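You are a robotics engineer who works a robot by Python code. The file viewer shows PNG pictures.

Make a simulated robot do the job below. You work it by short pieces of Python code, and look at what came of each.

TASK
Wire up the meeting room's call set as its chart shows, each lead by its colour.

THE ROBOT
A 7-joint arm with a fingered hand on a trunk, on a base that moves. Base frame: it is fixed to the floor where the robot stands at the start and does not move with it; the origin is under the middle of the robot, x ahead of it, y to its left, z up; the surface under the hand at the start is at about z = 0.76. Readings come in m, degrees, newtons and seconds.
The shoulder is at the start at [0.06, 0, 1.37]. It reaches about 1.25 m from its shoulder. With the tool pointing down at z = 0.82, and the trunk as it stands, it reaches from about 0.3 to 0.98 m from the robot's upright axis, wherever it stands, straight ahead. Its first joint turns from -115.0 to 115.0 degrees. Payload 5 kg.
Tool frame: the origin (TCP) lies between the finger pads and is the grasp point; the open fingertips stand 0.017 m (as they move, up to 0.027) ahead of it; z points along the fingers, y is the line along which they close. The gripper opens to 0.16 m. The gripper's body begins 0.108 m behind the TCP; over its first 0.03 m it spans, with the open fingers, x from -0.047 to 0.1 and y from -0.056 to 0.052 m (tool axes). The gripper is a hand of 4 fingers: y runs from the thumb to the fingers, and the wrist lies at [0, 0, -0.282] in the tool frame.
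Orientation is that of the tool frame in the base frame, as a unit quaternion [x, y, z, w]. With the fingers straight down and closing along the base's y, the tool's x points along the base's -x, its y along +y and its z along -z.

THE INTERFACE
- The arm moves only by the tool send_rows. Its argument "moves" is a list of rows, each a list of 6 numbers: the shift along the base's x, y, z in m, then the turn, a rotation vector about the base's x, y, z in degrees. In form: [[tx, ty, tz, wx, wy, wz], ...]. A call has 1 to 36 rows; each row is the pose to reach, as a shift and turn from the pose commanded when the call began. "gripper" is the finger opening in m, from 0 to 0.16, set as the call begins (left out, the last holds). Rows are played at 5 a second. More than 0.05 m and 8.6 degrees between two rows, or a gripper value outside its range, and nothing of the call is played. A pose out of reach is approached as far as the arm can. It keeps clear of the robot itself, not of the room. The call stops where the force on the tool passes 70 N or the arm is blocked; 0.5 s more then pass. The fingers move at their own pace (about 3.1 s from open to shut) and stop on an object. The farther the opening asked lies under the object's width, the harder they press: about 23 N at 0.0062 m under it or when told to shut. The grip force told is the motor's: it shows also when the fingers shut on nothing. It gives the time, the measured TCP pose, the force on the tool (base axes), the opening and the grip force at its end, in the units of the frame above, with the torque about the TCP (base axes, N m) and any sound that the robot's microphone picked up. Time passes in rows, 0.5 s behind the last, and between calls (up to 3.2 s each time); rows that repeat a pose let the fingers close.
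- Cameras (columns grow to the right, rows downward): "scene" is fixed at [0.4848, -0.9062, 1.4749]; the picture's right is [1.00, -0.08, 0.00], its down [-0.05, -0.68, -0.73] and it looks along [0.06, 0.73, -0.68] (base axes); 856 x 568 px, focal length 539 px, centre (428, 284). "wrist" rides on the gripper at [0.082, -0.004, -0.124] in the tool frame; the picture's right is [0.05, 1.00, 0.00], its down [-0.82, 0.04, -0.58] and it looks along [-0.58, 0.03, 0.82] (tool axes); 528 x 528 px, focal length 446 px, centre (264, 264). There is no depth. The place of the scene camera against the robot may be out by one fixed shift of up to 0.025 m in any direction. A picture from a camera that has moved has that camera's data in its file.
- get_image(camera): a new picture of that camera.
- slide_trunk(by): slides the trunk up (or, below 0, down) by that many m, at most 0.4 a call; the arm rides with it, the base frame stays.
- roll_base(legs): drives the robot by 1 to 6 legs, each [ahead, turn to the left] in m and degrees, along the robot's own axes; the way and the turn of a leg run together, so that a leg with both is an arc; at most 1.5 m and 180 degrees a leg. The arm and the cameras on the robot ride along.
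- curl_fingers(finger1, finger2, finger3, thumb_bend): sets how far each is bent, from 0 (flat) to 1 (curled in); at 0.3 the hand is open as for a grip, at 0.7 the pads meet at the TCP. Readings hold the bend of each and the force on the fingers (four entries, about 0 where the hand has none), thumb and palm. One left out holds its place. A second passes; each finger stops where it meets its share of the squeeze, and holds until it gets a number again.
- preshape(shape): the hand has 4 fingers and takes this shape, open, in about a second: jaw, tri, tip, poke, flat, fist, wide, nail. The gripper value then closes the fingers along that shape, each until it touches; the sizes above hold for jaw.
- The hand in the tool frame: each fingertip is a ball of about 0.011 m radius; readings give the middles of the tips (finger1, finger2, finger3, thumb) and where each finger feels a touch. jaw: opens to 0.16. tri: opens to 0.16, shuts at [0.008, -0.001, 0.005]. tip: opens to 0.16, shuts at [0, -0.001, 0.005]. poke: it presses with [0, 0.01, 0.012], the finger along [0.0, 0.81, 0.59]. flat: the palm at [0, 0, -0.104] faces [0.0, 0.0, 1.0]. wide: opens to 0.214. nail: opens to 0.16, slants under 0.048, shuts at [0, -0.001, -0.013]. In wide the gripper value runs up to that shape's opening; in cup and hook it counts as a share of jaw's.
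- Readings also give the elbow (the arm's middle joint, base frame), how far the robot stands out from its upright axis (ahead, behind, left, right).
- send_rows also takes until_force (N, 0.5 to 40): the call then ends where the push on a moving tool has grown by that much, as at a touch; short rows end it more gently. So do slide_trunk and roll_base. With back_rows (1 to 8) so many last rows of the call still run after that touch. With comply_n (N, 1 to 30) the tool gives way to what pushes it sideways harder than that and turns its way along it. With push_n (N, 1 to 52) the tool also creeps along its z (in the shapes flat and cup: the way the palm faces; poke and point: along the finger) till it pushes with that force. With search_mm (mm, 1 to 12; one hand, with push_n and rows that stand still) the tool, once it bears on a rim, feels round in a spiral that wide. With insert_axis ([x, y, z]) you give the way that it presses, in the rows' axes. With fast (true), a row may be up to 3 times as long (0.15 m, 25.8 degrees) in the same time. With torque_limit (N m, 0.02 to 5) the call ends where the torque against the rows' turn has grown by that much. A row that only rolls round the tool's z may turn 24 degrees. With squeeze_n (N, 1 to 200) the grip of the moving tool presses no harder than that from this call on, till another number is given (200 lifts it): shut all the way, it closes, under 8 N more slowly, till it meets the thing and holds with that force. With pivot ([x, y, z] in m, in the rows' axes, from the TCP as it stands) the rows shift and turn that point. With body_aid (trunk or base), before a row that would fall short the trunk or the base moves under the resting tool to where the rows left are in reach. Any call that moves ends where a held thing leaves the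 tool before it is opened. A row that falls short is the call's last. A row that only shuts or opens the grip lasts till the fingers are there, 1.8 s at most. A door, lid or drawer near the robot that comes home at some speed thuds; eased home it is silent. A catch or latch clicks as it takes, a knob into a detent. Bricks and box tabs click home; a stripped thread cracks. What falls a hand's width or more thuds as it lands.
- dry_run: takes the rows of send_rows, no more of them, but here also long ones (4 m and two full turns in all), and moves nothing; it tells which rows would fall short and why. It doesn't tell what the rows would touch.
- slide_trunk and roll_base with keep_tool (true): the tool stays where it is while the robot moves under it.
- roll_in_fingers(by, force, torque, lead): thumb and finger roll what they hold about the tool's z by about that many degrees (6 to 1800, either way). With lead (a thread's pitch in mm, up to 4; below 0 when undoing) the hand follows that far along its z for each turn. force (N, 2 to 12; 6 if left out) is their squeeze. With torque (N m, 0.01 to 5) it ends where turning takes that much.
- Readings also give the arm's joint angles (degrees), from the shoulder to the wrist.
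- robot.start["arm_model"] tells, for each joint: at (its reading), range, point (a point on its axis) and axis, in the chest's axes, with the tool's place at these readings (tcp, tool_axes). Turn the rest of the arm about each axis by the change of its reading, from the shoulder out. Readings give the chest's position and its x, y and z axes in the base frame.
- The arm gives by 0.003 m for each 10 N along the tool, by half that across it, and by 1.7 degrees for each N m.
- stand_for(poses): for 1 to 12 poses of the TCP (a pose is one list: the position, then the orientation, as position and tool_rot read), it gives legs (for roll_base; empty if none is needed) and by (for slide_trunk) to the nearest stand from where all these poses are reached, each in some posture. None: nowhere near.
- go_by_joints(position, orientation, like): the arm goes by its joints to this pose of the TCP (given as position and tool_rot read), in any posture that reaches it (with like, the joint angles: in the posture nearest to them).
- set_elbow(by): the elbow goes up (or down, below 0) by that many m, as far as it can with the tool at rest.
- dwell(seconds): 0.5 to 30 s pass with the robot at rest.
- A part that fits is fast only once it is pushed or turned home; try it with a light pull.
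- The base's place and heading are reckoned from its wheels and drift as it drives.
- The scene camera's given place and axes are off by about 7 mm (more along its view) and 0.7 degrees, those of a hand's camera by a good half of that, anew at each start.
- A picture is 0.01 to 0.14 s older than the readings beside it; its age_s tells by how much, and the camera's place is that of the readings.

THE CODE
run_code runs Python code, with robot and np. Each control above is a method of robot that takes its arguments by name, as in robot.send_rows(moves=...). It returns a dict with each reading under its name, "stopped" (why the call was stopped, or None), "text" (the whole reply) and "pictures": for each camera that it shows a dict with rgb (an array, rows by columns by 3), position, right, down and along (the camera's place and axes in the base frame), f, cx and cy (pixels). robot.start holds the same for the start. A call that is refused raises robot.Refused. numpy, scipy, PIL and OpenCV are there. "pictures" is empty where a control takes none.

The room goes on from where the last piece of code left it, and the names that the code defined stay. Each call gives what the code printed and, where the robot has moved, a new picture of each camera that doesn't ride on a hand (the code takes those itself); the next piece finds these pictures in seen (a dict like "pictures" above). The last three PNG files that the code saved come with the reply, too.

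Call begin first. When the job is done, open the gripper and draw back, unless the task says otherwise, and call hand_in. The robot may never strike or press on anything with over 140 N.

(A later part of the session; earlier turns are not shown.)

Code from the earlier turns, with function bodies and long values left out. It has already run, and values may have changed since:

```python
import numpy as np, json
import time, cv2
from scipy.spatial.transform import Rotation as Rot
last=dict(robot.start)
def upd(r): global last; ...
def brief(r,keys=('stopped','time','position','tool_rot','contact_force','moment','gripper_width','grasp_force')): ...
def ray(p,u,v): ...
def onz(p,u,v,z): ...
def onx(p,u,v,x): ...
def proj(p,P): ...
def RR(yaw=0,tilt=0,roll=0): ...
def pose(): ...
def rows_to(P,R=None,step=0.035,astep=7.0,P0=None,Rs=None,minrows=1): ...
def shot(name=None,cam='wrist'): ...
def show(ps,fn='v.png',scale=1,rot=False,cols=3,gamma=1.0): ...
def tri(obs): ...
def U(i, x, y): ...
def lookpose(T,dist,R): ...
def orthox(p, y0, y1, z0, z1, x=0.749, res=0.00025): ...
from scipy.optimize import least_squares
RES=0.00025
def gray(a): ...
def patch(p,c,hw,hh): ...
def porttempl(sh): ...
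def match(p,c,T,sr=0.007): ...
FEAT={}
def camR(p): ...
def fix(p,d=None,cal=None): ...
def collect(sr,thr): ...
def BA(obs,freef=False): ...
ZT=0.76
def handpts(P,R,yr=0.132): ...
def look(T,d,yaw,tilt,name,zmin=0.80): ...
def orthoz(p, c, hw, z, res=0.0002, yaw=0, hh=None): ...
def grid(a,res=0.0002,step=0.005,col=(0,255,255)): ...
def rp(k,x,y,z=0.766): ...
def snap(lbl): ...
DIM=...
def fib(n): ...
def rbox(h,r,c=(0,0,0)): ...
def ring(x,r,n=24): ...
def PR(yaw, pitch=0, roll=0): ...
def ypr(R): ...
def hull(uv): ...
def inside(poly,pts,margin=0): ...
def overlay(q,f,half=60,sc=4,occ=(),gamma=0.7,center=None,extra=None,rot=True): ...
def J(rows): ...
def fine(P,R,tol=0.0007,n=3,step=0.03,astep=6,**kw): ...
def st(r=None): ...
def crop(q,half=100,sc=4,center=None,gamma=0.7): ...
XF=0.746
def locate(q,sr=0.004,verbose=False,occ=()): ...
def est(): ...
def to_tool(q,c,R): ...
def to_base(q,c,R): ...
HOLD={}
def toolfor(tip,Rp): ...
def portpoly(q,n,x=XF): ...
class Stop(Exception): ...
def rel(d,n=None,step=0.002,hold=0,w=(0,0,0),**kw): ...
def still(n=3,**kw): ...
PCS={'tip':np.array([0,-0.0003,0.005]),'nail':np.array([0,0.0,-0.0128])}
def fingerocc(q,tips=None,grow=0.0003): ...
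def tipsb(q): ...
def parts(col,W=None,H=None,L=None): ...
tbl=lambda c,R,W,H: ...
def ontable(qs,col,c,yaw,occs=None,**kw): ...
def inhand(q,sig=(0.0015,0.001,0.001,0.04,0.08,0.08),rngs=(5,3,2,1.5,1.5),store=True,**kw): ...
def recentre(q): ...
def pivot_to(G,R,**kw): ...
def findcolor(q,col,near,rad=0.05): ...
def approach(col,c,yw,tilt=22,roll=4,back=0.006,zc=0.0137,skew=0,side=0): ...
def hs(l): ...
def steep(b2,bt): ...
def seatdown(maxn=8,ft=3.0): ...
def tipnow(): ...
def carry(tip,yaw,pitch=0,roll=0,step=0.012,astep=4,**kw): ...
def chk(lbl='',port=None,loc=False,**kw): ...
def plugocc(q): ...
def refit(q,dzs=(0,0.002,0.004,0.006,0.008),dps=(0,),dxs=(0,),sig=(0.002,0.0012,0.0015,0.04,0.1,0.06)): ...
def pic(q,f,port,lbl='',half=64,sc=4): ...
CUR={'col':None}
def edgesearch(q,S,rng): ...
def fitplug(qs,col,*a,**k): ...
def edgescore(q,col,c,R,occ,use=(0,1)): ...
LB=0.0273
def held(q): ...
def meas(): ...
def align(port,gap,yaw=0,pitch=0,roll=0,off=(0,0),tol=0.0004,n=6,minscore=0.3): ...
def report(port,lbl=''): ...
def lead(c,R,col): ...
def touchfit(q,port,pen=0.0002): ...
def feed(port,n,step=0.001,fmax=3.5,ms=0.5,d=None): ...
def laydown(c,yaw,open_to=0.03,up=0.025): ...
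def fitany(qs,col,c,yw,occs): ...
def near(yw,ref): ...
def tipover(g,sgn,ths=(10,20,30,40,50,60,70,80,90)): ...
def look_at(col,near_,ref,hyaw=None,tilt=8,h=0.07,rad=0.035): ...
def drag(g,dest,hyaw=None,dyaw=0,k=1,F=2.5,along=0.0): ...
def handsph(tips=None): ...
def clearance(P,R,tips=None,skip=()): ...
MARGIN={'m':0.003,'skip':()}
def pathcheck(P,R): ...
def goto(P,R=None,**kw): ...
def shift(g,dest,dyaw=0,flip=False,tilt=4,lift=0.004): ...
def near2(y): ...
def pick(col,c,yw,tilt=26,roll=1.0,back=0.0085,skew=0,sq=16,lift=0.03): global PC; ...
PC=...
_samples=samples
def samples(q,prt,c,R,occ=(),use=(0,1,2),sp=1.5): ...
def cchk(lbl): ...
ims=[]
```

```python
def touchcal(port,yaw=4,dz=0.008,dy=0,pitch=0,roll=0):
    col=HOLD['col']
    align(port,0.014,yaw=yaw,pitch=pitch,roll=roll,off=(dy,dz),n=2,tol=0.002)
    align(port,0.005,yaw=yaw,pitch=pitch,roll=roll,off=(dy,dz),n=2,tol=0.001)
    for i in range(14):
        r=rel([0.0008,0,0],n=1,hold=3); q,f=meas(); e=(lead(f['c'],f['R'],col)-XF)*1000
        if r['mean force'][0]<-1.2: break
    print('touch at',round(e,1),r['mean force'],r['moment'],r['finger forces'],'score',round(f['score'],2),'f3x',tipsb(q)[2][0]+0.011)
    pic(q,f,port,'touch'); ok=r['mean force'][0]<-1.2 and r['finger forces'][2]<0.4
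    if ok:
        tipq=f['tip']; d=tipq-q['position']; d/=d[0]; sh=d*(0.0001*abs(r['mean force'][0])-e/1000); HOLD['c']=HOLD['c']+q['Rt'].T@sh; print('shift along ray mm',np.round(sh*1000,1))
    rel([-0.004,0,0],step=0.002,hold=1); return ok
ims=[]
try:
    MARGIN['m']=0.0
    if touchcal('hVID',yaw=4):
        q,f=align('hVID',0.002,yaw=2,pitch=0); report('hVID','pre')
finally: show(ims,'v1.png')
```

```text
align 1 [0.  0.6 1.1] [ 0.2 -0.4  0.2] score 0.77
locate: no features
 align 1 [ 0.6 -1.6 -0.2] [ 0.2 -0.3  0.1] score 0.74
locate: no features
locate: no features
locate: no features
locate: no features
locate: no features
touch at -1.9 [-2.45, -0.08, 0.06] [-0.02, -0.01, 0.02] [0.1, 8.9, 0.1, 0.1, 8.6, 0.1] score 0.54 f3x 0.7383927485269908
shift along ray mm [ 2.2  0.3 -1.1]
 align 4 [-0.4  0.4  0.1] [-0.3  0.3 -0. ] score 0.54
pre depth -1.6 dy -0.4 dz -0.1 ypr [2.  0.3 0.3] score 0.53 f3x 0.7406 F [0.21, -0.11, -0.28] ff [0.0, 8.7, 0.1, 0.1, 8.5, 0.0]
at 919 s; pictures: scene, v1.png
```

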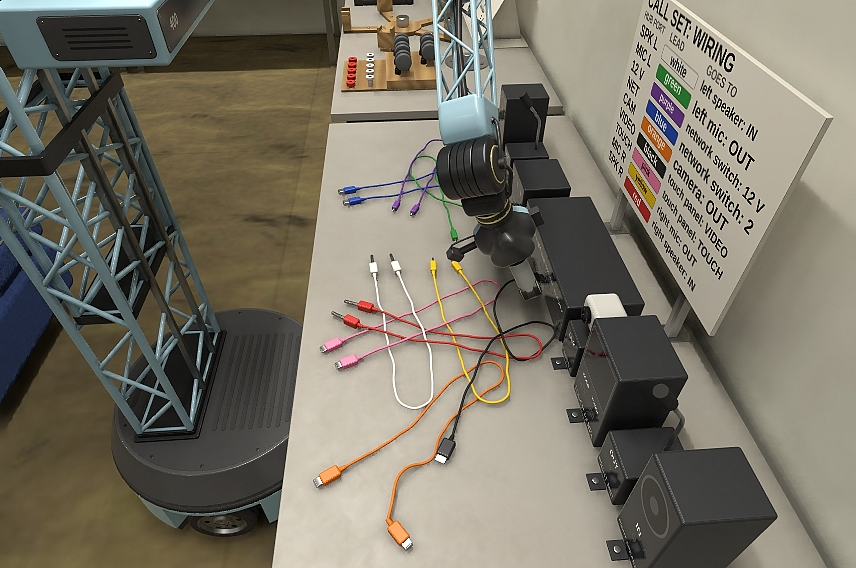

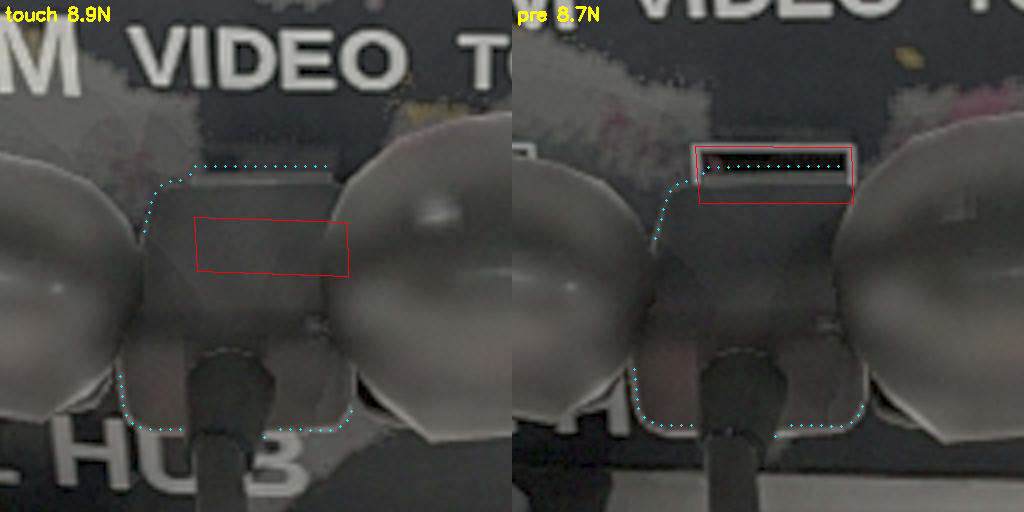

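```python
def handmask(q,extra=()):
    m=np.zeros((528,528),np.uint8); S,N=handsph(q['tips']); C=S[:,:3]@q['Rt'].T+q['Pt']
    for c,r,n in zip(C,S[:,3],N):
        if n in('f2','th'):
            z=(c-q['position'])@q['along']
            if z>0.03: u=proj(q,c); cv2.circle(m,(int(np.clip(u[0],-2000,2000)),int(np.clip(u[1],-2000,2000))),int(q['f']*r/z*1.06+2),1,-1)
    for o in extra: cv2.fillConvexPoly(m,np.round(o).astype(np.int32),1)
    m[465:]=1; return cv2.dilate(m,np.ones((5,5),np.uint8))
def mmatch(p,c,T,sr,M):
    nh,nw=T.shape[0]//2,T.shape[1]//2; ns=int(sr/RES); T=T[:2*nh+1,:2*nw+1]; 
    if (np.array(c)-p['position'])@p['along']<0.05: return None
    Y,Z=np.meshgrid(c[1]+(nw-np.arange(T.shape[1]))*RES,c[2]+(nh-np.arange(T.shape[0]))*RES); uv=proj(p,np.stack([np.full_like(Y,c[0]),Y,Z],-1))
    ok=(uv.min(-1)>4)&(uv.max(-1)<523); ui=np.clip(uv,0,527).astype(int); vis=(ok&(M[ui[...,1],ui[...,0]]==0))
    E=np.maximum(T-np.median(T),0)**2
    if E[vis].sum()<0.45*E.sum(): return None
    hw,hh=(nw+ns)*RES,(nh+ns)*RES; S=patch(p,c,hw,hh)
    m=np.nan_to_num(cv2.matchTemplate(S,T,cv2.TM_CCOEFF_NORMED,mask=vis.astype(np.float32)),nan=0,posinf=0,neginf=0)
    j,i=np.unravel_index(m.argmax(),m.shape)
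    if not(0<j<m.shape[0]-1 and 0<i<m.shape[1]-1): return None
    sx=0.5*(m[j,i-1]-m[j,i+1])/(m[j,i-1]-2*m[j,i]+m[j,i+1]); sy=0.5*(m[j-1,i]-m[j+1,i])/(m[j-1,i]-2*m[j,i]+m[j+1,i])
    return proj(p,np.array([c[0],c[1]+hw-(i+sx+nw)*RES,c[2]+hh-(j+sy+nh)*RES])),float(m[j,i])
def locate(q,sr=0.003,verbose=False,occ=()):
    d=np.zeros(6); q0=q; M=handmask(q,occ); ob=[]
    for n,F in FEAT.items():
        v=F['X']-q['position']
        if v[0]/np.linalg.norm(v)<0.5 or np.linalg.norm(v)>0.4: continue
        m=mmatch(q,F['X'],F['T'],sr,M)
        if m and m[1]>(0.66 if F['port'] else 0.72): ob.append((n,m[0],m[1]))
    if not ob: print('locate: no features'); return q0
    X=np.array([FEAT[o[0]]['X'] for o in ob]); U_=np.array([o[1] for o in ob]); sg=np.array([0.00045]*3+[0.001]*3)
    def res(y):
        r=((proj(fix(q0,y*sg),X)-U_)/0.3).ravel(); return np.r_[y,np.sign(r)*np.sqrt(2*4*(np.sqrt(1+r*r/4)-1))]
    s=least_squares(res,d); d=s.x*sg; q=fix(q0,d); q.pop('lg',None); q['nf']=len(ob)
    if verbose: print('locate',[(o[0],round(o[2],2)) for o in ob],'d',np.round(d[:3]*1000,1),np.round(np.degrees(d[3:]),2),'res',np.round(abs(s.fun[6:]).max()*0.3,2))
    return q
def retrack(q,rngs=(3,2,1.5),sig=(0.0004,0.0007,0.0007,0.02,0.02,0.02)):
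    """small in-hand slips: keep the distance from the camera nearly fixed"""
    c0,_=to_base(q,HOLD['c'],HOLD['R']); d0=np.linalg.norm(c0-q['position'])
    return inhand(q,sig=sig,use=(0,1),rngs=rngs,prior=lambda c,R,W,H:[(np.linalg.norm(c-q['position'])-d0)/0.0001])
ims=[]
try:
    q=est(); q=locate(q,verbose=True,occ=[plugocc(q)]); f=retrack(q)
    q,f=align('hVID',0.002,yaw=2,pitch=0); report('hVID','pre')
    feed('hVID',9,fmax=6,ms=0.35)
finally: show(ims,'v1.png')
```

```text
locate [('l_hCAM', 0.94), ('l_hVID', 0.92), ('l_hTOU', 0.94)] d [-0.8 -0.  -0.9] [-0.01  0.    0.  ] res 0.25
inhand tip [ 0.7437 -0.1963  0.7994] ypr [ 2.3  1.5 -0.3] rel hand [ -1.3 -24.7  -4.7] balls in plug [[-8.1, 18.6, 7.4], [-9.5, -19.0, 8.6]] rms 0.28 75
 align 4 [-0.3 -0.4 -0.3] [ 0.3 -0.3 -0. ] score 0.75
pre depth -1.7 dy 0.4 dz 0.3 ypr [ 2.  -0.3 -0.3] score 0.75 f3x 0.7425 F [-0.08, 0.2, -0.02] ff [0.0, 8.6, 0.1, 0.0, 8.5, 0.0]  
depth -0.8 dy 0.3 dz 0.2 [-0.22, 0.12, -0.09] Mz 0.04 [8.6, 0.0, 0.0, 8.4] score 0.84  
depth -0.4 dy 0.2 dz 0.3 [-1.03, -0.35, 0.24] Mz 0.04 [8.6, 0.0, 0.0, 8.4] score 0.85  
depth 0.5 dy 0.1 dz 0.1 [-1.84, 0.0, -0.05] Mz 0.0 [8.8, 0.0, 0.0, 8.4] score 0.62  
depth 0.9 dy 0.1 dz 0.2 [-2.57, 0.03, 0.05] Mz 0.0 [8.8, 0.1, 0.1, 8.4] score 0.69  
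depth 1.7 dy -0.0 dz 1.3 [-3.19, -0.26, 0.31] Mz 0.1 [8.9, 0.3, 0.0, 8.3] score 0.70  
depth 2.3 dy -0.0 dz 1.7 [-4.78, 0.27, 0.02] Mz 0.16 [9.0, 1.3, 0.1, 8.5] score 0.43  
depth 2.5 dy 0.2 dz 2.0 [-6.09, -0.73, 0.47] Mz 0.18 [8.9, 1.8, 0.1, 9.3] score 0.41
at 929 s; pictures: scene, v1.png
```

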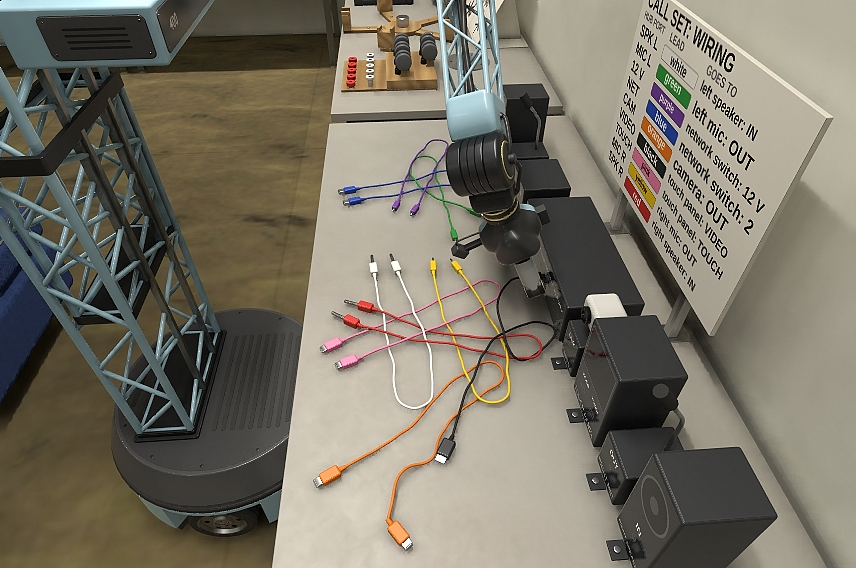

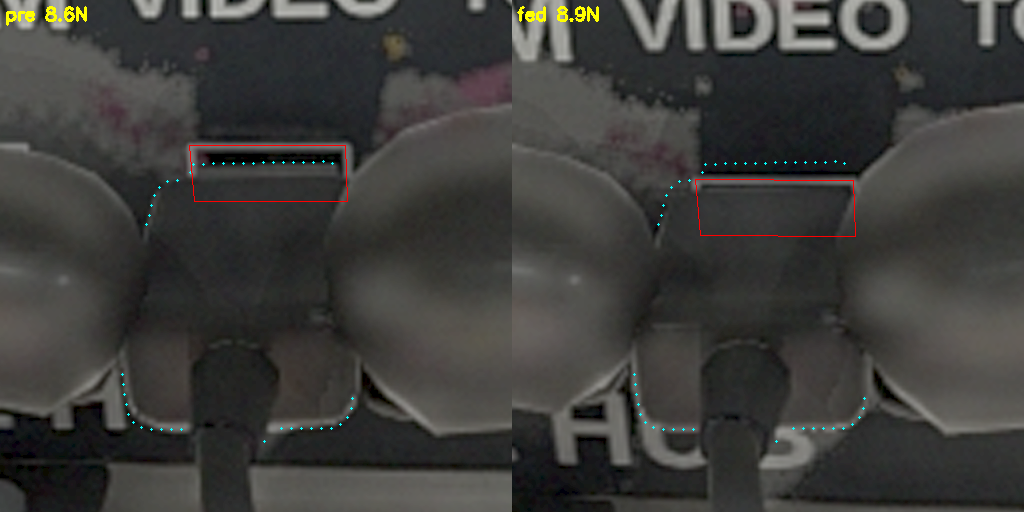

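```python
ims=[]
try:
    feed('hVID',1,fmax=14,ms=0.1,d=[0.0005,0,-0.0015])
    feed('hVID',3,fmax=14,ms=0.1,d=[0.0013,0,-0.0003]); st()
finally: show(ims,'v1.png')
```

```text
depth 3.6 dy 0.3 dz -0.2 [-6.63, -1.17, 1.58] Mz 0.02 [8.2, 0.3, 0.0, 8.7] score 0.74  
depth 3.9 dy 0.3 dz -0.4 [-9.29, -0.7, 2.01] Mz 0.24 [8.4, 1.8, 0.0, 9.4] score 0.76  
depth 4.3 dy 0.2 dz -1.0 [-10.79, -0.31, 2.66] Mz 0.26 [8.8, 2.3, 0.0, 9.5] score 0.66  
depth 5.6 dy -0.3 dz -1.6 [-12.54, -0.38, 2.19] Mz 0.24 [9.2, 2.0, 0.0, 8.5] score 0.50  
t 932.7 pos [0.7271, -0.1975, 0.794] F [-12.54, -0.38, 2.19] w 0.1346 gf 9.4 ff [0.0, 9.2, 2.0, 0.0, 8.5, 0.0] tips [-0.0002, 0.019, -0.0123] [0.0, -0.0188, -0.0152] b [0.0, 0.71, 0.0, 0.57] | touch: [-, [-0.0003, 0.0112, -0.0119], [-0.0382, 0.1271, -0.0144], [0.0015, -0.0092, -0.0108]]
at 933 s; pictures: scene, v1.png
```

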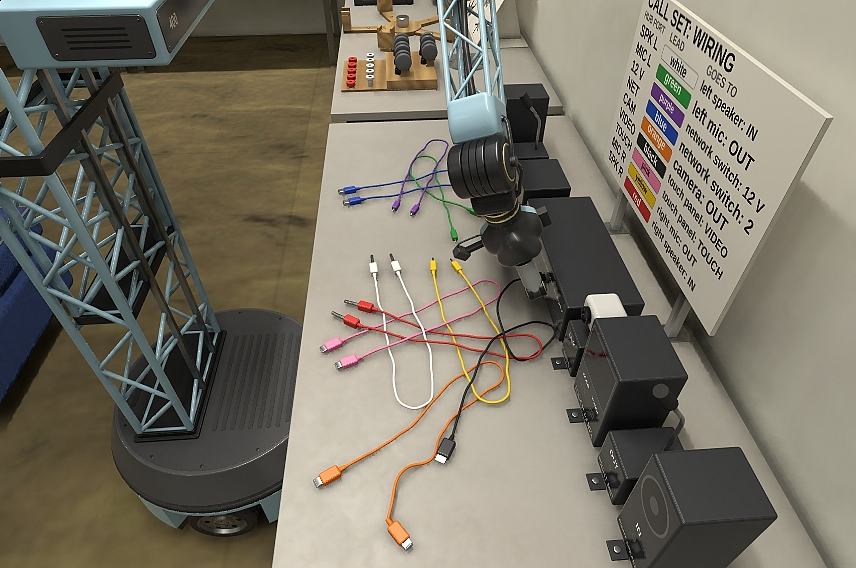

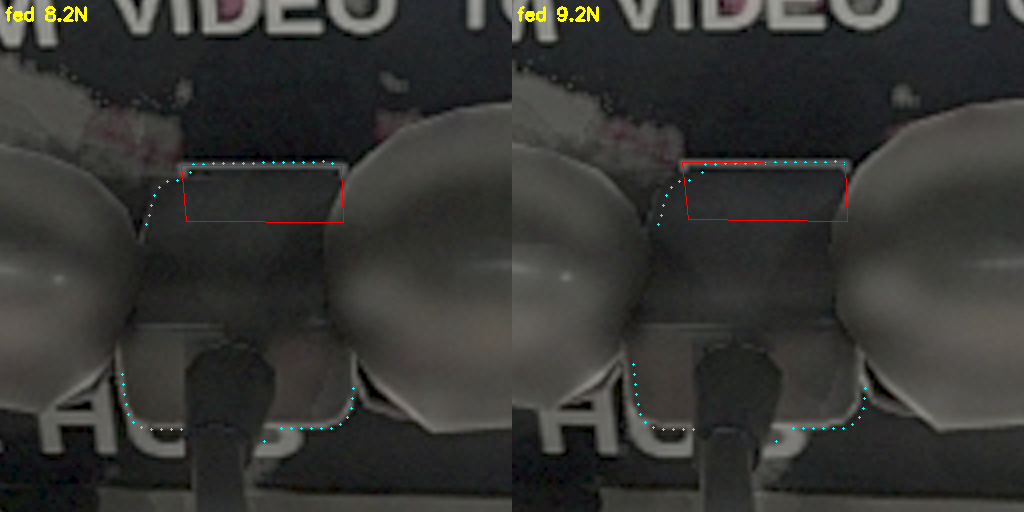

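```python
ims=[]
q,f=meas(); X=FEAT['hVID']['X']; print('cam rel port',q['position']-X)
def inport(port,e,yaw=0,pitch=0,roll=0,col=None):
    col=col or HOLD['col']; X=FEAT[port]['X']; R=PR(yaw,pitch,roll); m=np.array([XF,X[1],X[2]])
    return dict(c=m+R[:,0]*(e-DIM[col][2][0]-LB/2),R=R,col=col)
def enh(q,center,half=50,sc=6,lo=20,hi=110):
    u,v=center; x0=int(u-half);y0=int(v-half)
    a=cv2.warpAffine(q['rgb'],np.float32([[sc,0,-x0*sc+(sc-1)/2],[0,sc,-y0*sc+(sc-1)/2]]),(2*half*sc,2*half*sc),flags=cv2.INTER_CUBIC).astype(float)
    return np.ascontiguousarray((255*np.clip((a-lo)/(hi-lo),0,1)**0.7).astype(np.uint8)[::-1,::-1])
cen=proj(q,f['c'])
ims=[enh(q,cen,44,6,5,70)]+[overlay(q,inport('hVID',e,1.5),44,6,fingerocc(q),center=cen,gamma=0.5) for e in(0.001,0.004)]
sc=shot(cam='scene'); ims.append(enh(sc,(538,288),44,6,10,150)[::-1,::-1])
show(ims,'v1.png',cols=2)
```

```text
cam rel port [-0.1517 -0.0223  0.0827]
at 933 s; pictures: v1.png
```

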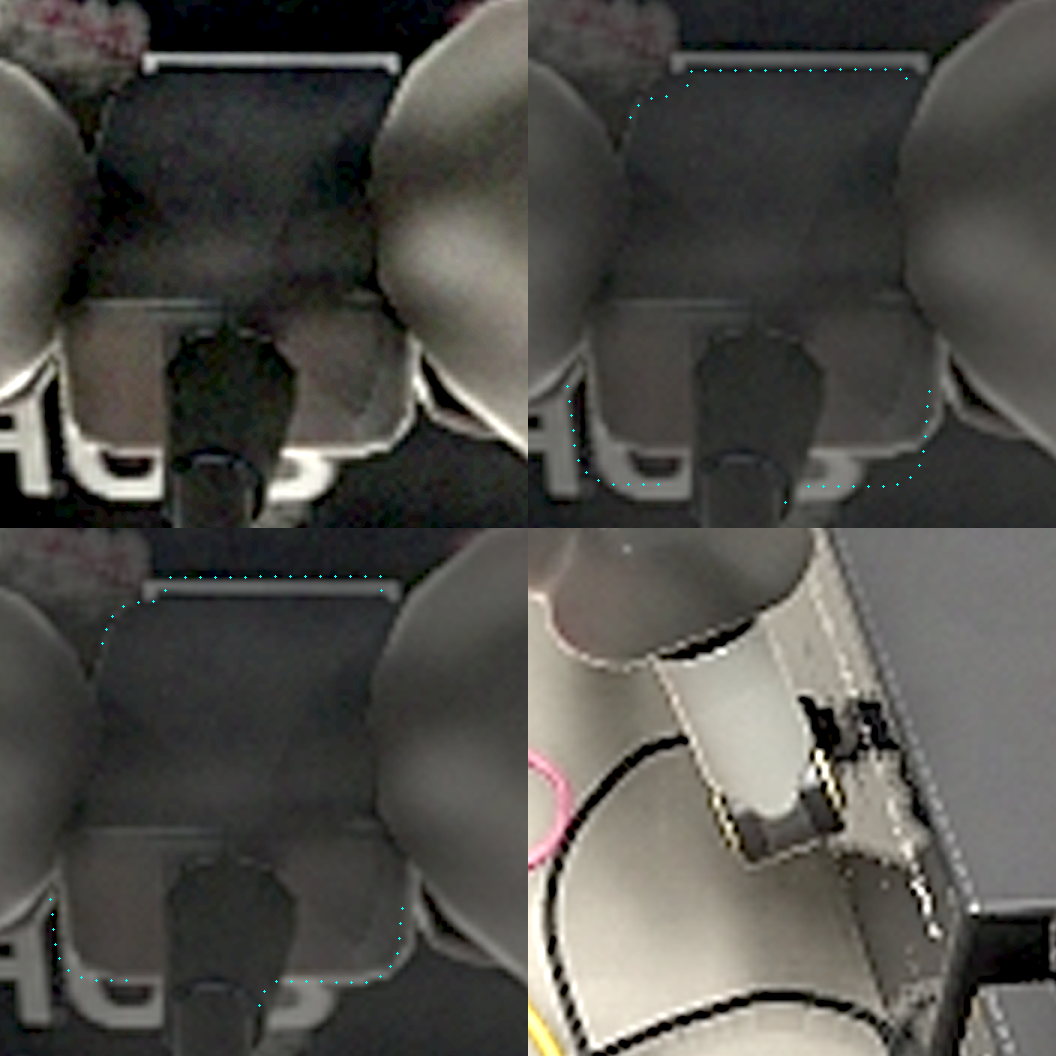

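```python
ims=[]
for d in [[-0.0015,0,0.0005],[-0.0015,0,0.0005],[-0.001,0,0.0],[-0.001,0,0.0],[-0.0008,0,0]]:
    r=rel(d,n=1,hold=3); q,f=meas(); X=FEAT['hVID']['X']
    print('depth %.1f dy %.1f dz %.1f'%tuple((f['tip']-[XF,X[1],X[2]])*1000),r['mean force'],r['moment'],r['finger forces'][1:5])
    ims.append(overlay(q,inport('hVID',0.004,0.5),44,4,fingerocc(q),center=proj(q,inport('hVID',0.004)['c']),gamma=0.5))
    if r['mean force'][0]>0.5: break
show(ims,'v1.png',cols=3)
```

```text
depth 5.8 dy -0.5 dz -1.4 [-9.78, 0.06, 1.01] [-0.06, -0.15, 0.23] [9.0, 1.6, 0.1, 8.2]
depth 5.1 dy -0.1 dz -1.3 [-5.52, -0.42, 0.82] [-0.02, -0.1, 0.14] [7.7, 1.3, 0.0, 7.5]
depth 4.6 dy 0.1 dz -1.0 [-2.93, -0.33, 0.22] [0.0, -0.08, 0.16] [7.1, 1.3, 0.0, 7.4]
depth 4.6 dy 0.2 dz -0.9 [-2.57, -0.34, 0.22] [0.04, -0.07, 0.21] [6.8, 1.7, 0.0, 7.6]
depth 3.9 dy 0.2 dz -1.6 [0.19, -0.3, 1.76] [0.08, -0.02, 0.14] [6.5, 1.3, 0.1, 7.3]
at 937 s; pictures: scene, v1.png
```

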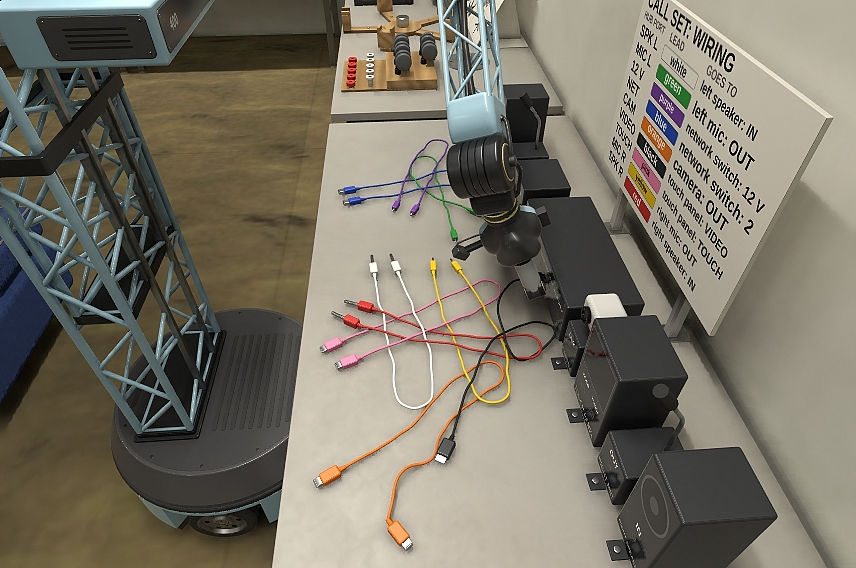

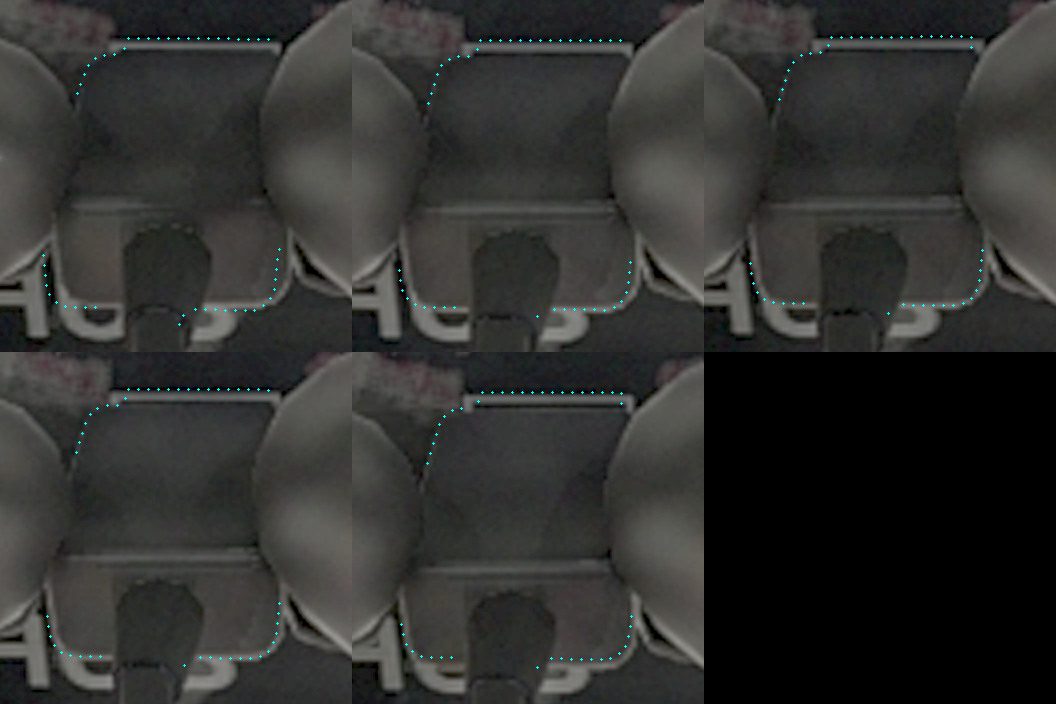

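```python
rel([0.001,0,0.001],n=1,hold=2); print(last['mean force'])
for i in range(5):
    r=upd(robot.send_rows(moves=[[-0.0001,0,0,0,0,0]],gripper=0.032,squeeze_n=200)); print(r['time'],r['gripper_width'],r['fingertips'][1],r['fingertips'][3],r.get('heard'))
rel([-0.02,0,0.02],step=0.005,hold=2); q=locate(est()); 
goto(pose()[0]+[-0.02,0,0.01],RR(30,20),step=0.01,hold=3); qb=locate(est())
sc=shot(cam='scene')
cen=lambda q:proj(q,inport('hVID',0.004)['c'])
show([overlay(q,inport('hVID',0.004),60,4,fingerocc(q),center=cen(q),gamma=0.5),overlay(qb,inport('hVID',0.004),60,4,fingerocc(qb),center=cen(qb),gamma=0.5)],'v1.png')
```

```text
[-2.01, 0.14, -0.02]
939.8 0.0321 [0.0002, 0.0272, -0.0097] [0.0002, -0.0294, -0.0138] None
940.2 0.0322 [0.0002, 0.0272, -0.0097] [0.0002, -0.0294, -0.0138] None
940.9 0.0322 [0.0002, 0.0272, -0.0097] [0.0002, -0.0294, -0.0138] None
941.6 0.0322 [0.0002, 0.0272, -0.0097] [0.0002, -0.0294, -0.0138] None
942.3 0.0322 [0.0002, 0.0272, -0.0097] [0.0002, -0.0294, -0.0138] None
at 946 s; pictures: scene, v1.png
```

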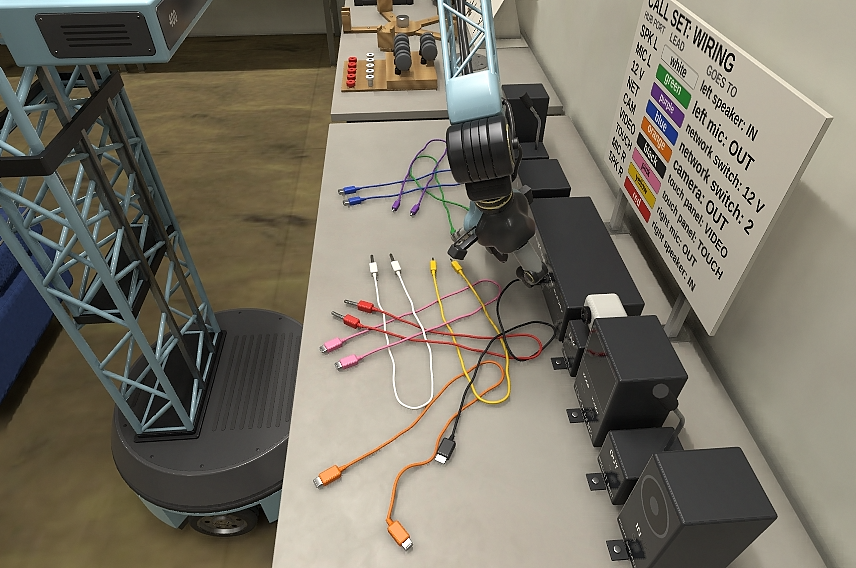

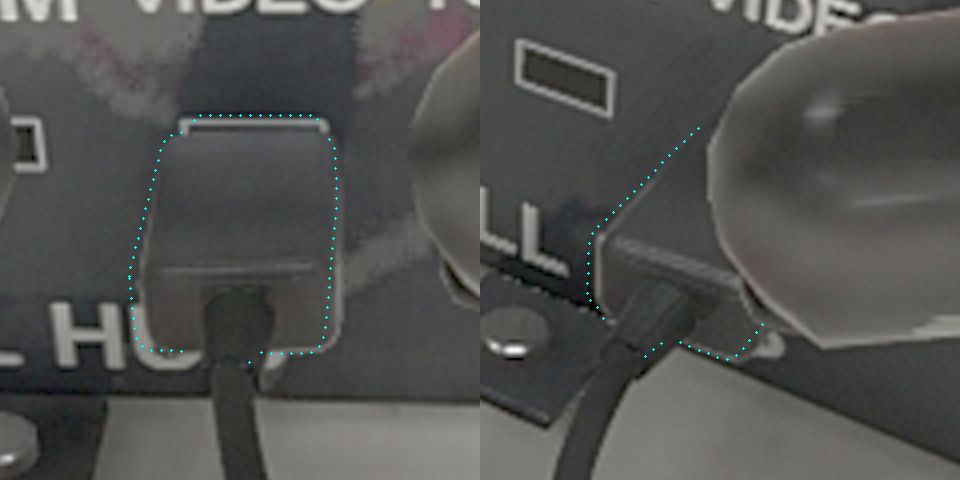

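```python
MARGIN['m']=0.003
goto([0.66,-0.197,0.86],RR(0,32),step=0.015)
upd(robot.preshape(shape='tip')); still(16,gripper=0.024,squeeze_n=200); PC=PCS['tip']
X=FEAT['hVID']['X']; R=RR(0,32,3)
def finel(P,R,tol=0.0005,n=4,step=0.008):
    """like fine, but judged by the camera fix on the devices"""
    goto(P,R,step=step,astep=5,hold=3)
    for i in range(n+1):
        q=locate(est()); d=np.array(P)-q['Pt']; w=Rot.from_matrix(R@q['Rt'].T).as_rotvec(degrees=True)
        if (np.abs(d).max()<tol and np.abs(w).max()<0.6) or i==n: return q
        rel(d*0.85,n=1,w=w if np.abs(w).max()>0.5 else (0,0,0),hold=3)
G=np.array([0.697,X[1]-0.001,X[2]])
q=finel(G+[0,0,0.02]-R@PC,R,n=0); q=finel(G-R@PC,R); print(tipsb(q)[[1,3]])
ims=[overlay(q,inport('hVID',0.004,1.5),60,4,fingerocc(q),gamma=0.5)]
for w in [0.010,0.006,0.003]:
    still(4,gripper=w,squeeze_n=6); st()
q=locate(est()); ims.append(overlay(q,inport('hVID',0.004,1.5),60,4,fingerocc(q),gamma=0.5)); show(ims,'v1.png')
```

```text
[[ 0.699  -0.1752  0.8   ]
 [ 0.6975 -0.2227  0.7989]]
t 963.1 pos [0.696, -0.1975, 0.8035] F [-0.17, 0.01, -0.01] w 0.0095 gf 0.1 ff [0.0, 0.0, 0.0, 0.0, 0.0, 0.1] tips [0.0001, 0.0147, 0.005] [0.0006, -0.0172, 0.0045] b [0.01, 0.68, 0.01, 0.68] | 
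t 964.4 pos [0.6961, -0.1972, 0.8033] F [0.01, -0.13, -0.09] w 0.0058 gf 0.0 ff [0.0, 0.0, 0.0, 0.1, 0.1, 0.0] tips [0.0005, 0.0142, 0.0068] [0.0, -0.0158, 0.0042] b [0.01, 0.68, 0.02, 0.68] | 
t 965.9 pos [0.6957, -0.1971, 0.8034] F [-1.39, -0.03, 0.17] w 0.0001 gf 3.3 ff [0.0, 0.9, 0.0, 0.0, 0.8, 0.0] tips [-0.0004, 0.0113, 0.0075] [0.0006, -0.0126, 0.0051] b [0.11, 0.69, 0.1, 0.7] | touch: [-, [-0.0038, 0.0031, 0.0099], -, [-0.0055, -0.002, 0.009]]
at 966 s; pictures: scene, v1.png
```

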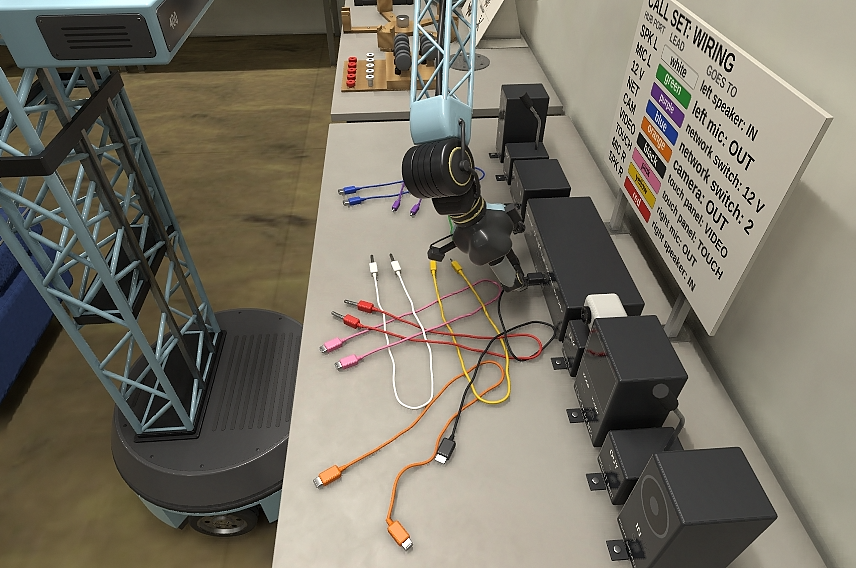

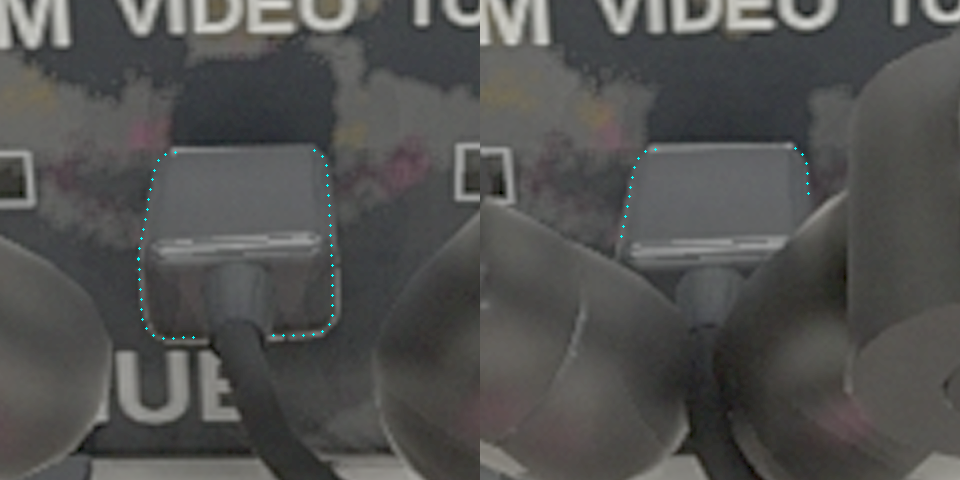

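```python
print(DIM,LB,PCS,PC)
q=locate(est(),verbose=True)
print(tipsb(q))
show([q,shot(cam='scene')],'v.png',cols=2)
```

```text
{'blk': [0.0193, 0.011, (0.009, 0.014, 0.0045)], 'org': [0.0163, 0.0111, (0.009, 0.012, 0.0045)], 'red': [0.0143, 0.0143, (0.03, 0.00635)], 'yel': [0.0113, 0.011, (0.014, 0.0035)], 'pur': [0.0115, 0.011, (0.009, 0.0055)], 'blu': [0.0143, 0.0128, (0.013, 0.0117, 0.008)], 'pnk': [0.0163, 0.0111, (0.009, 0.012, 0.0045)], 'wht': [0.0143, 0.0143, (0.03, 0.00635)], 'grn': [0.0113, 0.011, (0.014, 0.0035)]} 0.0273 {'tip': array([ 0.    , -0.0003,  0.005 ]), 'nail': array([ 0.    ,  0.    , -0.0128])} [ 0.     -0.0003  0.005 ]
locate [('h12', 0.87), ('l_hCAM', 0.96), ('l_hVID', 0.92)] d [-0.5  0.2  0. ] [0.01 0.   0.02] res 0.22
[[ 0.6665 -0.0834  0.7988]
 [ 0.6994 -0.1856  0.798 ]
 [ 0.7177 -0.0856  0.83  ]
 [ 0.6973 -0.2095  0.7982]]
at 966 s; pictures: v.png
```

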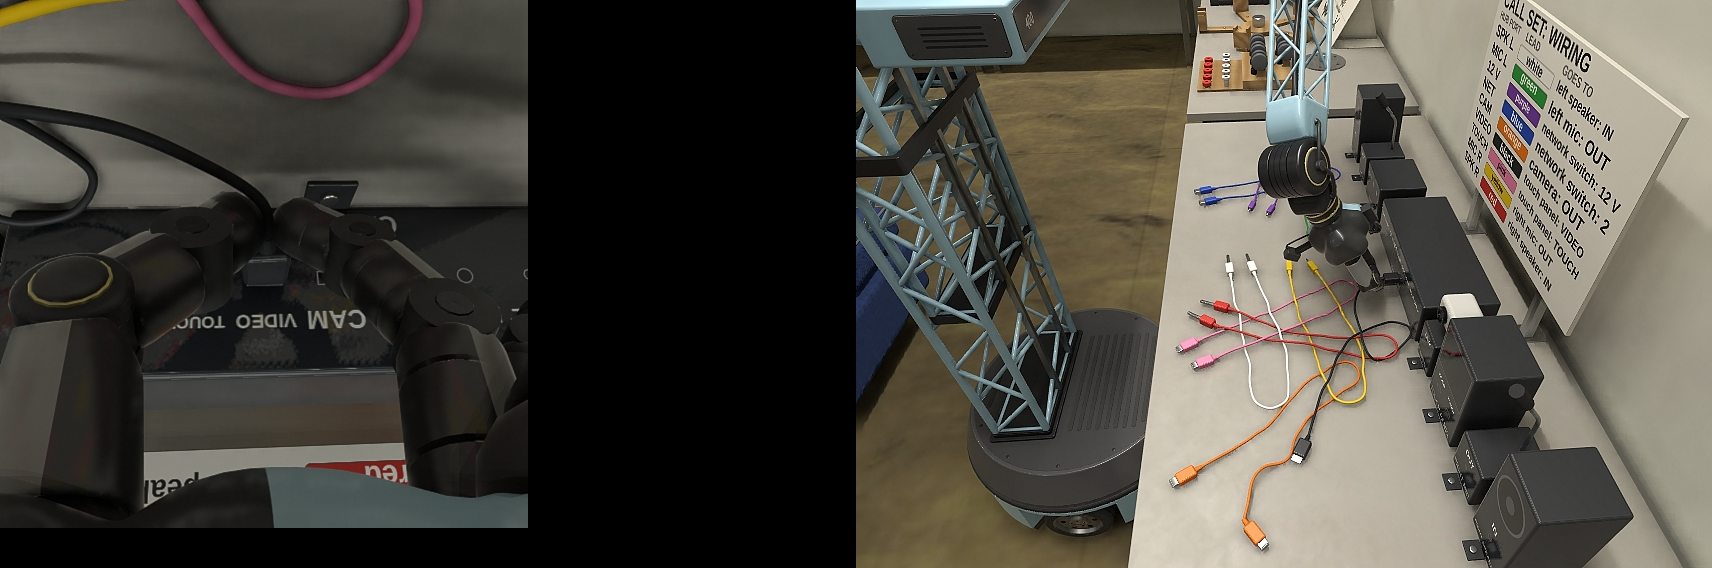

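```python
ims=[]
def pstep(d,lbl=''):
    r=rel(d,n=1,hold=3); q=locate(est(),occ=[]); tb=tipsb(q)
    print(lbl,'balls',np.round(tb[1],4),np.round(tb[3],4),'F',r['mean force'],'ff',r['finger forces'][1],r['finger forces'][4],'w',r['gripper_width'],r['touch'][1],r['touch'][3],r.get('heard',''),r['stopped'] or '')
    return q
for i in range(7):
    q=pstep([0.001,0,0],str(i))
    if i%2==0: ims.append(crop(q,60,4,center=proj(q,[0.725,-0.196,0.80]),gamma=0.5))
    if abs(last['mean force'][0])>25: break
show(ims,'v.png',cols=4)
print(last['text'][-600:])
```

```text
0 balls [ 0.6991 -0.1858  0.7986] [ 0.6976 -0.2096  0.7981] F [-3.13, -0.18, 0.34] ff 1.5 1.1 w 0.0001 [-0.0045, 0.0041, 0.0092] [-0.0055, -0.0027, 0.0093]  
1 balls [ 0.6994 -0.1862  0.7986] [ 0.6978 -0.21    0.7981] F [-4.8, -0.12, 0.19] ff 1.6 1.5 w 0.0001 [-0.0038, 0.0029, 0.0089] [-0.0045, -0.0031, 0.0077]  
2 balls [ 0.6996 -0.1859  0.7986] [ 0.6981 -0.2097  0.798 ] F [-7.51, -0.41, 0.13] ff 2.0 1.7 w 0.0001 [-0.0039, 0.0035, 0.0084] [-0.0045, -0.0023, 0.0085]  
3 balls [ 0.6995 -0.1858  0.7986] [ 0.6979 -0.2097  0.7981] F [-7.73, -0.57, 0.5] ff 2.0 2.0 w 0.0001 [-0.0033, 0.003, 0.0088] [-0.0037, -0.003, 0.0078]  
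4 balls [ 0.7    -0.1861  0.7985] [ 0.6984 -0.2099  0.798 ] F [-10.05, -0.51, -0.11] ff 2.3 2.4 w 0.0001 [-0.0037, 0.0024, 0.0079] [-0.0043, -0.0036, 0.0086]  
5 balls [ 0.7005 -0.1861  0.7985] [ 0.6989 -0.2099  0.798 ] F [-11.71, -0.45, -0.52] ff 2.7 2.7 w 0.0001 [-0.0034, 0.0031, 0.0074] [-0.0039, -0.0033, 0.0078]  
6 balls [ 0.7033 -0.1859  0.7987] [ 0.7017 -0.2097  0.7981] F [-10.52, -0.58, 0.13] ff 2.5 2.2 w 0.0001 [-0.0038, 0.0026, 0.0074] [-0.0038, -0.0031, 0.0082] snap 

fingertips: [[0.0299, 0.0948, 0.0045], [-0.0003, 0.0112, 0.0066], [-0.0299, 0.105, 0.0007], [0.0006, -0.0126, 0.0051]]
touch: [-, [-0.0038, 0.0026, 0.0074], -, [-0.0038, -0.0031, 0.0082]]
joint angles: [-15.8, 83.9, -43.4, 110.4, -40.1, -58.1, -30.4]
elbow: [0.5482, 0.1077, 1.3801]
joints allow a turn about the tool's z of: [360.0, -80.0]
trunk travel left (down, up): [-0.715, 0.275]
robot x, y, heading: [-0.0046, -0.0027, -0.0]
stands out: [0.742, 0.31, 0.35, 0.35]
chest position: [0.0006, -0.0, 1.3564]
chest axes: [[1.0, 0.0001, 0.0004], [-0.0001, 1.0, 0.0], [-0.0004, 0.0, 1.0]]
heard: snap
at 973 s; pictures: scene, v.png
```

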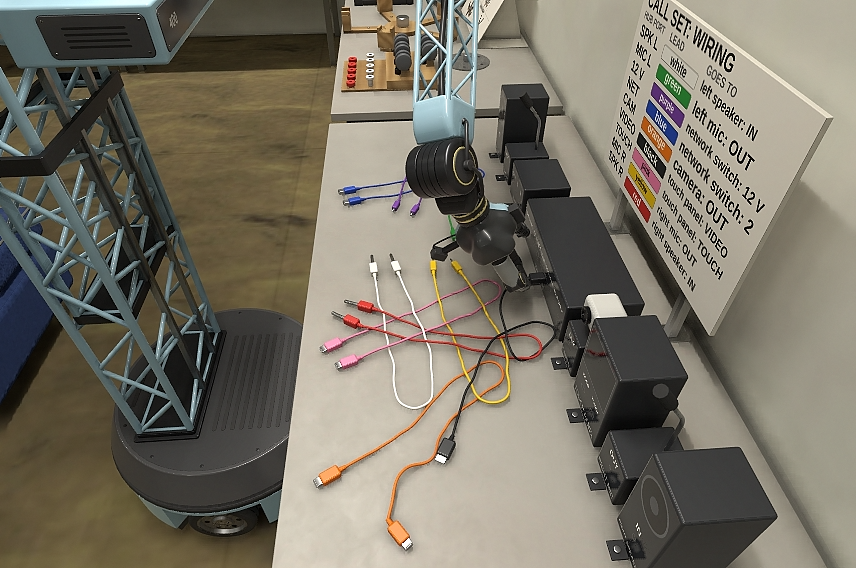

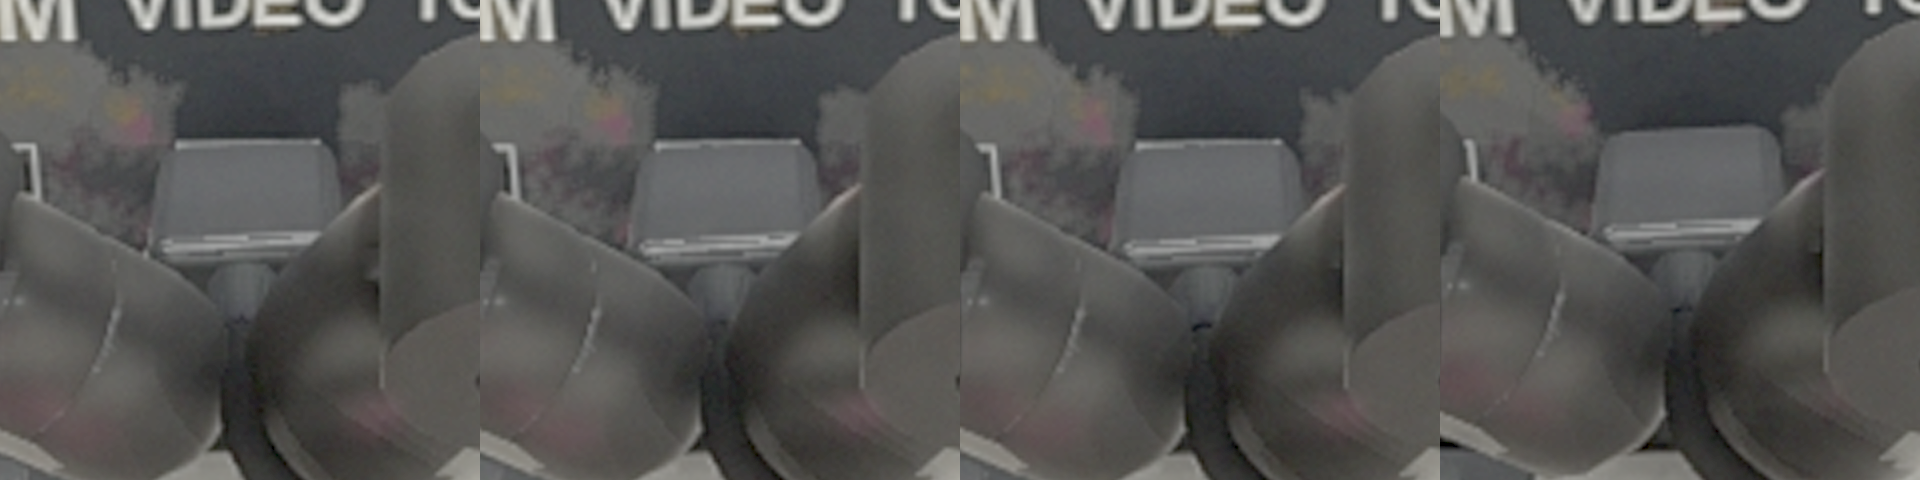

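```python
ims=[]
for i in range(3):
    q=pstep([0.001,0,0],str(i)); print('   f3',tipsb(q)[2],last['finger forces'])
    if abs(last['mean force'][0])>17: break
rel([-0.006,0,0],step=0.002,hold=2); q=locate(est()); print(tipsb(q),last['mean force'])
for e in (0.007,0.008,0.009):
    f=inport('hVID',e,col='blk'); ims.append(overlay(q,f,50,5,fingerocc(q),center=proj(q,[0.73,-0.196,0.80]),gamma=0.5)); print(e,edgescore(q,'blk',f['c'],f['R'],fingerocc(q)))
show(ims,'v.png',cols=4)
```

```text
0 balls [ 0.7039 -0.1857  0.7989] [ 0.7023 -0.2095  0.7984] F [-9.75, -0.48, 0.13] ff 2.7 2.0 w 0.0001 [-0.0038, 0.0038, 0.0073] [-0.0041, -0.0029, 0.0088]  
   f3 [ 0.7259 -0.0932  0.8248] [0.1, 2.7, 0.1, 0.1, 2.0, 0.0]
1 balls [ 0.704  -0.1854  0.7993] [ 0.7024 -0.2092  0.7987] F [-9.27, -0.68, 0.39] ff 2.4 2.3 w 0.0001 [-0.0027, 0.0025, 0.0078] [-0.0041, -0.0032, 0.007]  
   f3 [ 0.726  -0.0929  0.8251] [0.0, 2.4, 0.1, 0.1, 2.3, 0.0]
2 balls [ 0.7047 -0.185   0.7991] [ 0.7032 -0.2088  0.7986] F [-11.63, 0.36, 0.21] ff 3.1 2.6 w 0.0001 [-0.003, 0.0026, 0.0086] [-0.0038, -0.0024, 0.0085]  
   f3 [ 0.7267 -0.0925  0.8249] [0.0, 3.1, 0.1, 0.0, 2.6, 0.0]
[[ 0.6761 -0.1007  0.7895]
 [ 0.7035 -0.1848  0.7979]
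 [ 0.7248 -0.093   0.8255]
 [ 0.7015 -0.2087  0.7984]] [-2.24, 0.57, 0.3]
0.007 0.7090981094918093
0.008 0.8291906028052403
0.009 0.8465490969114118
at 977 s; pictures: scene, v.png
```

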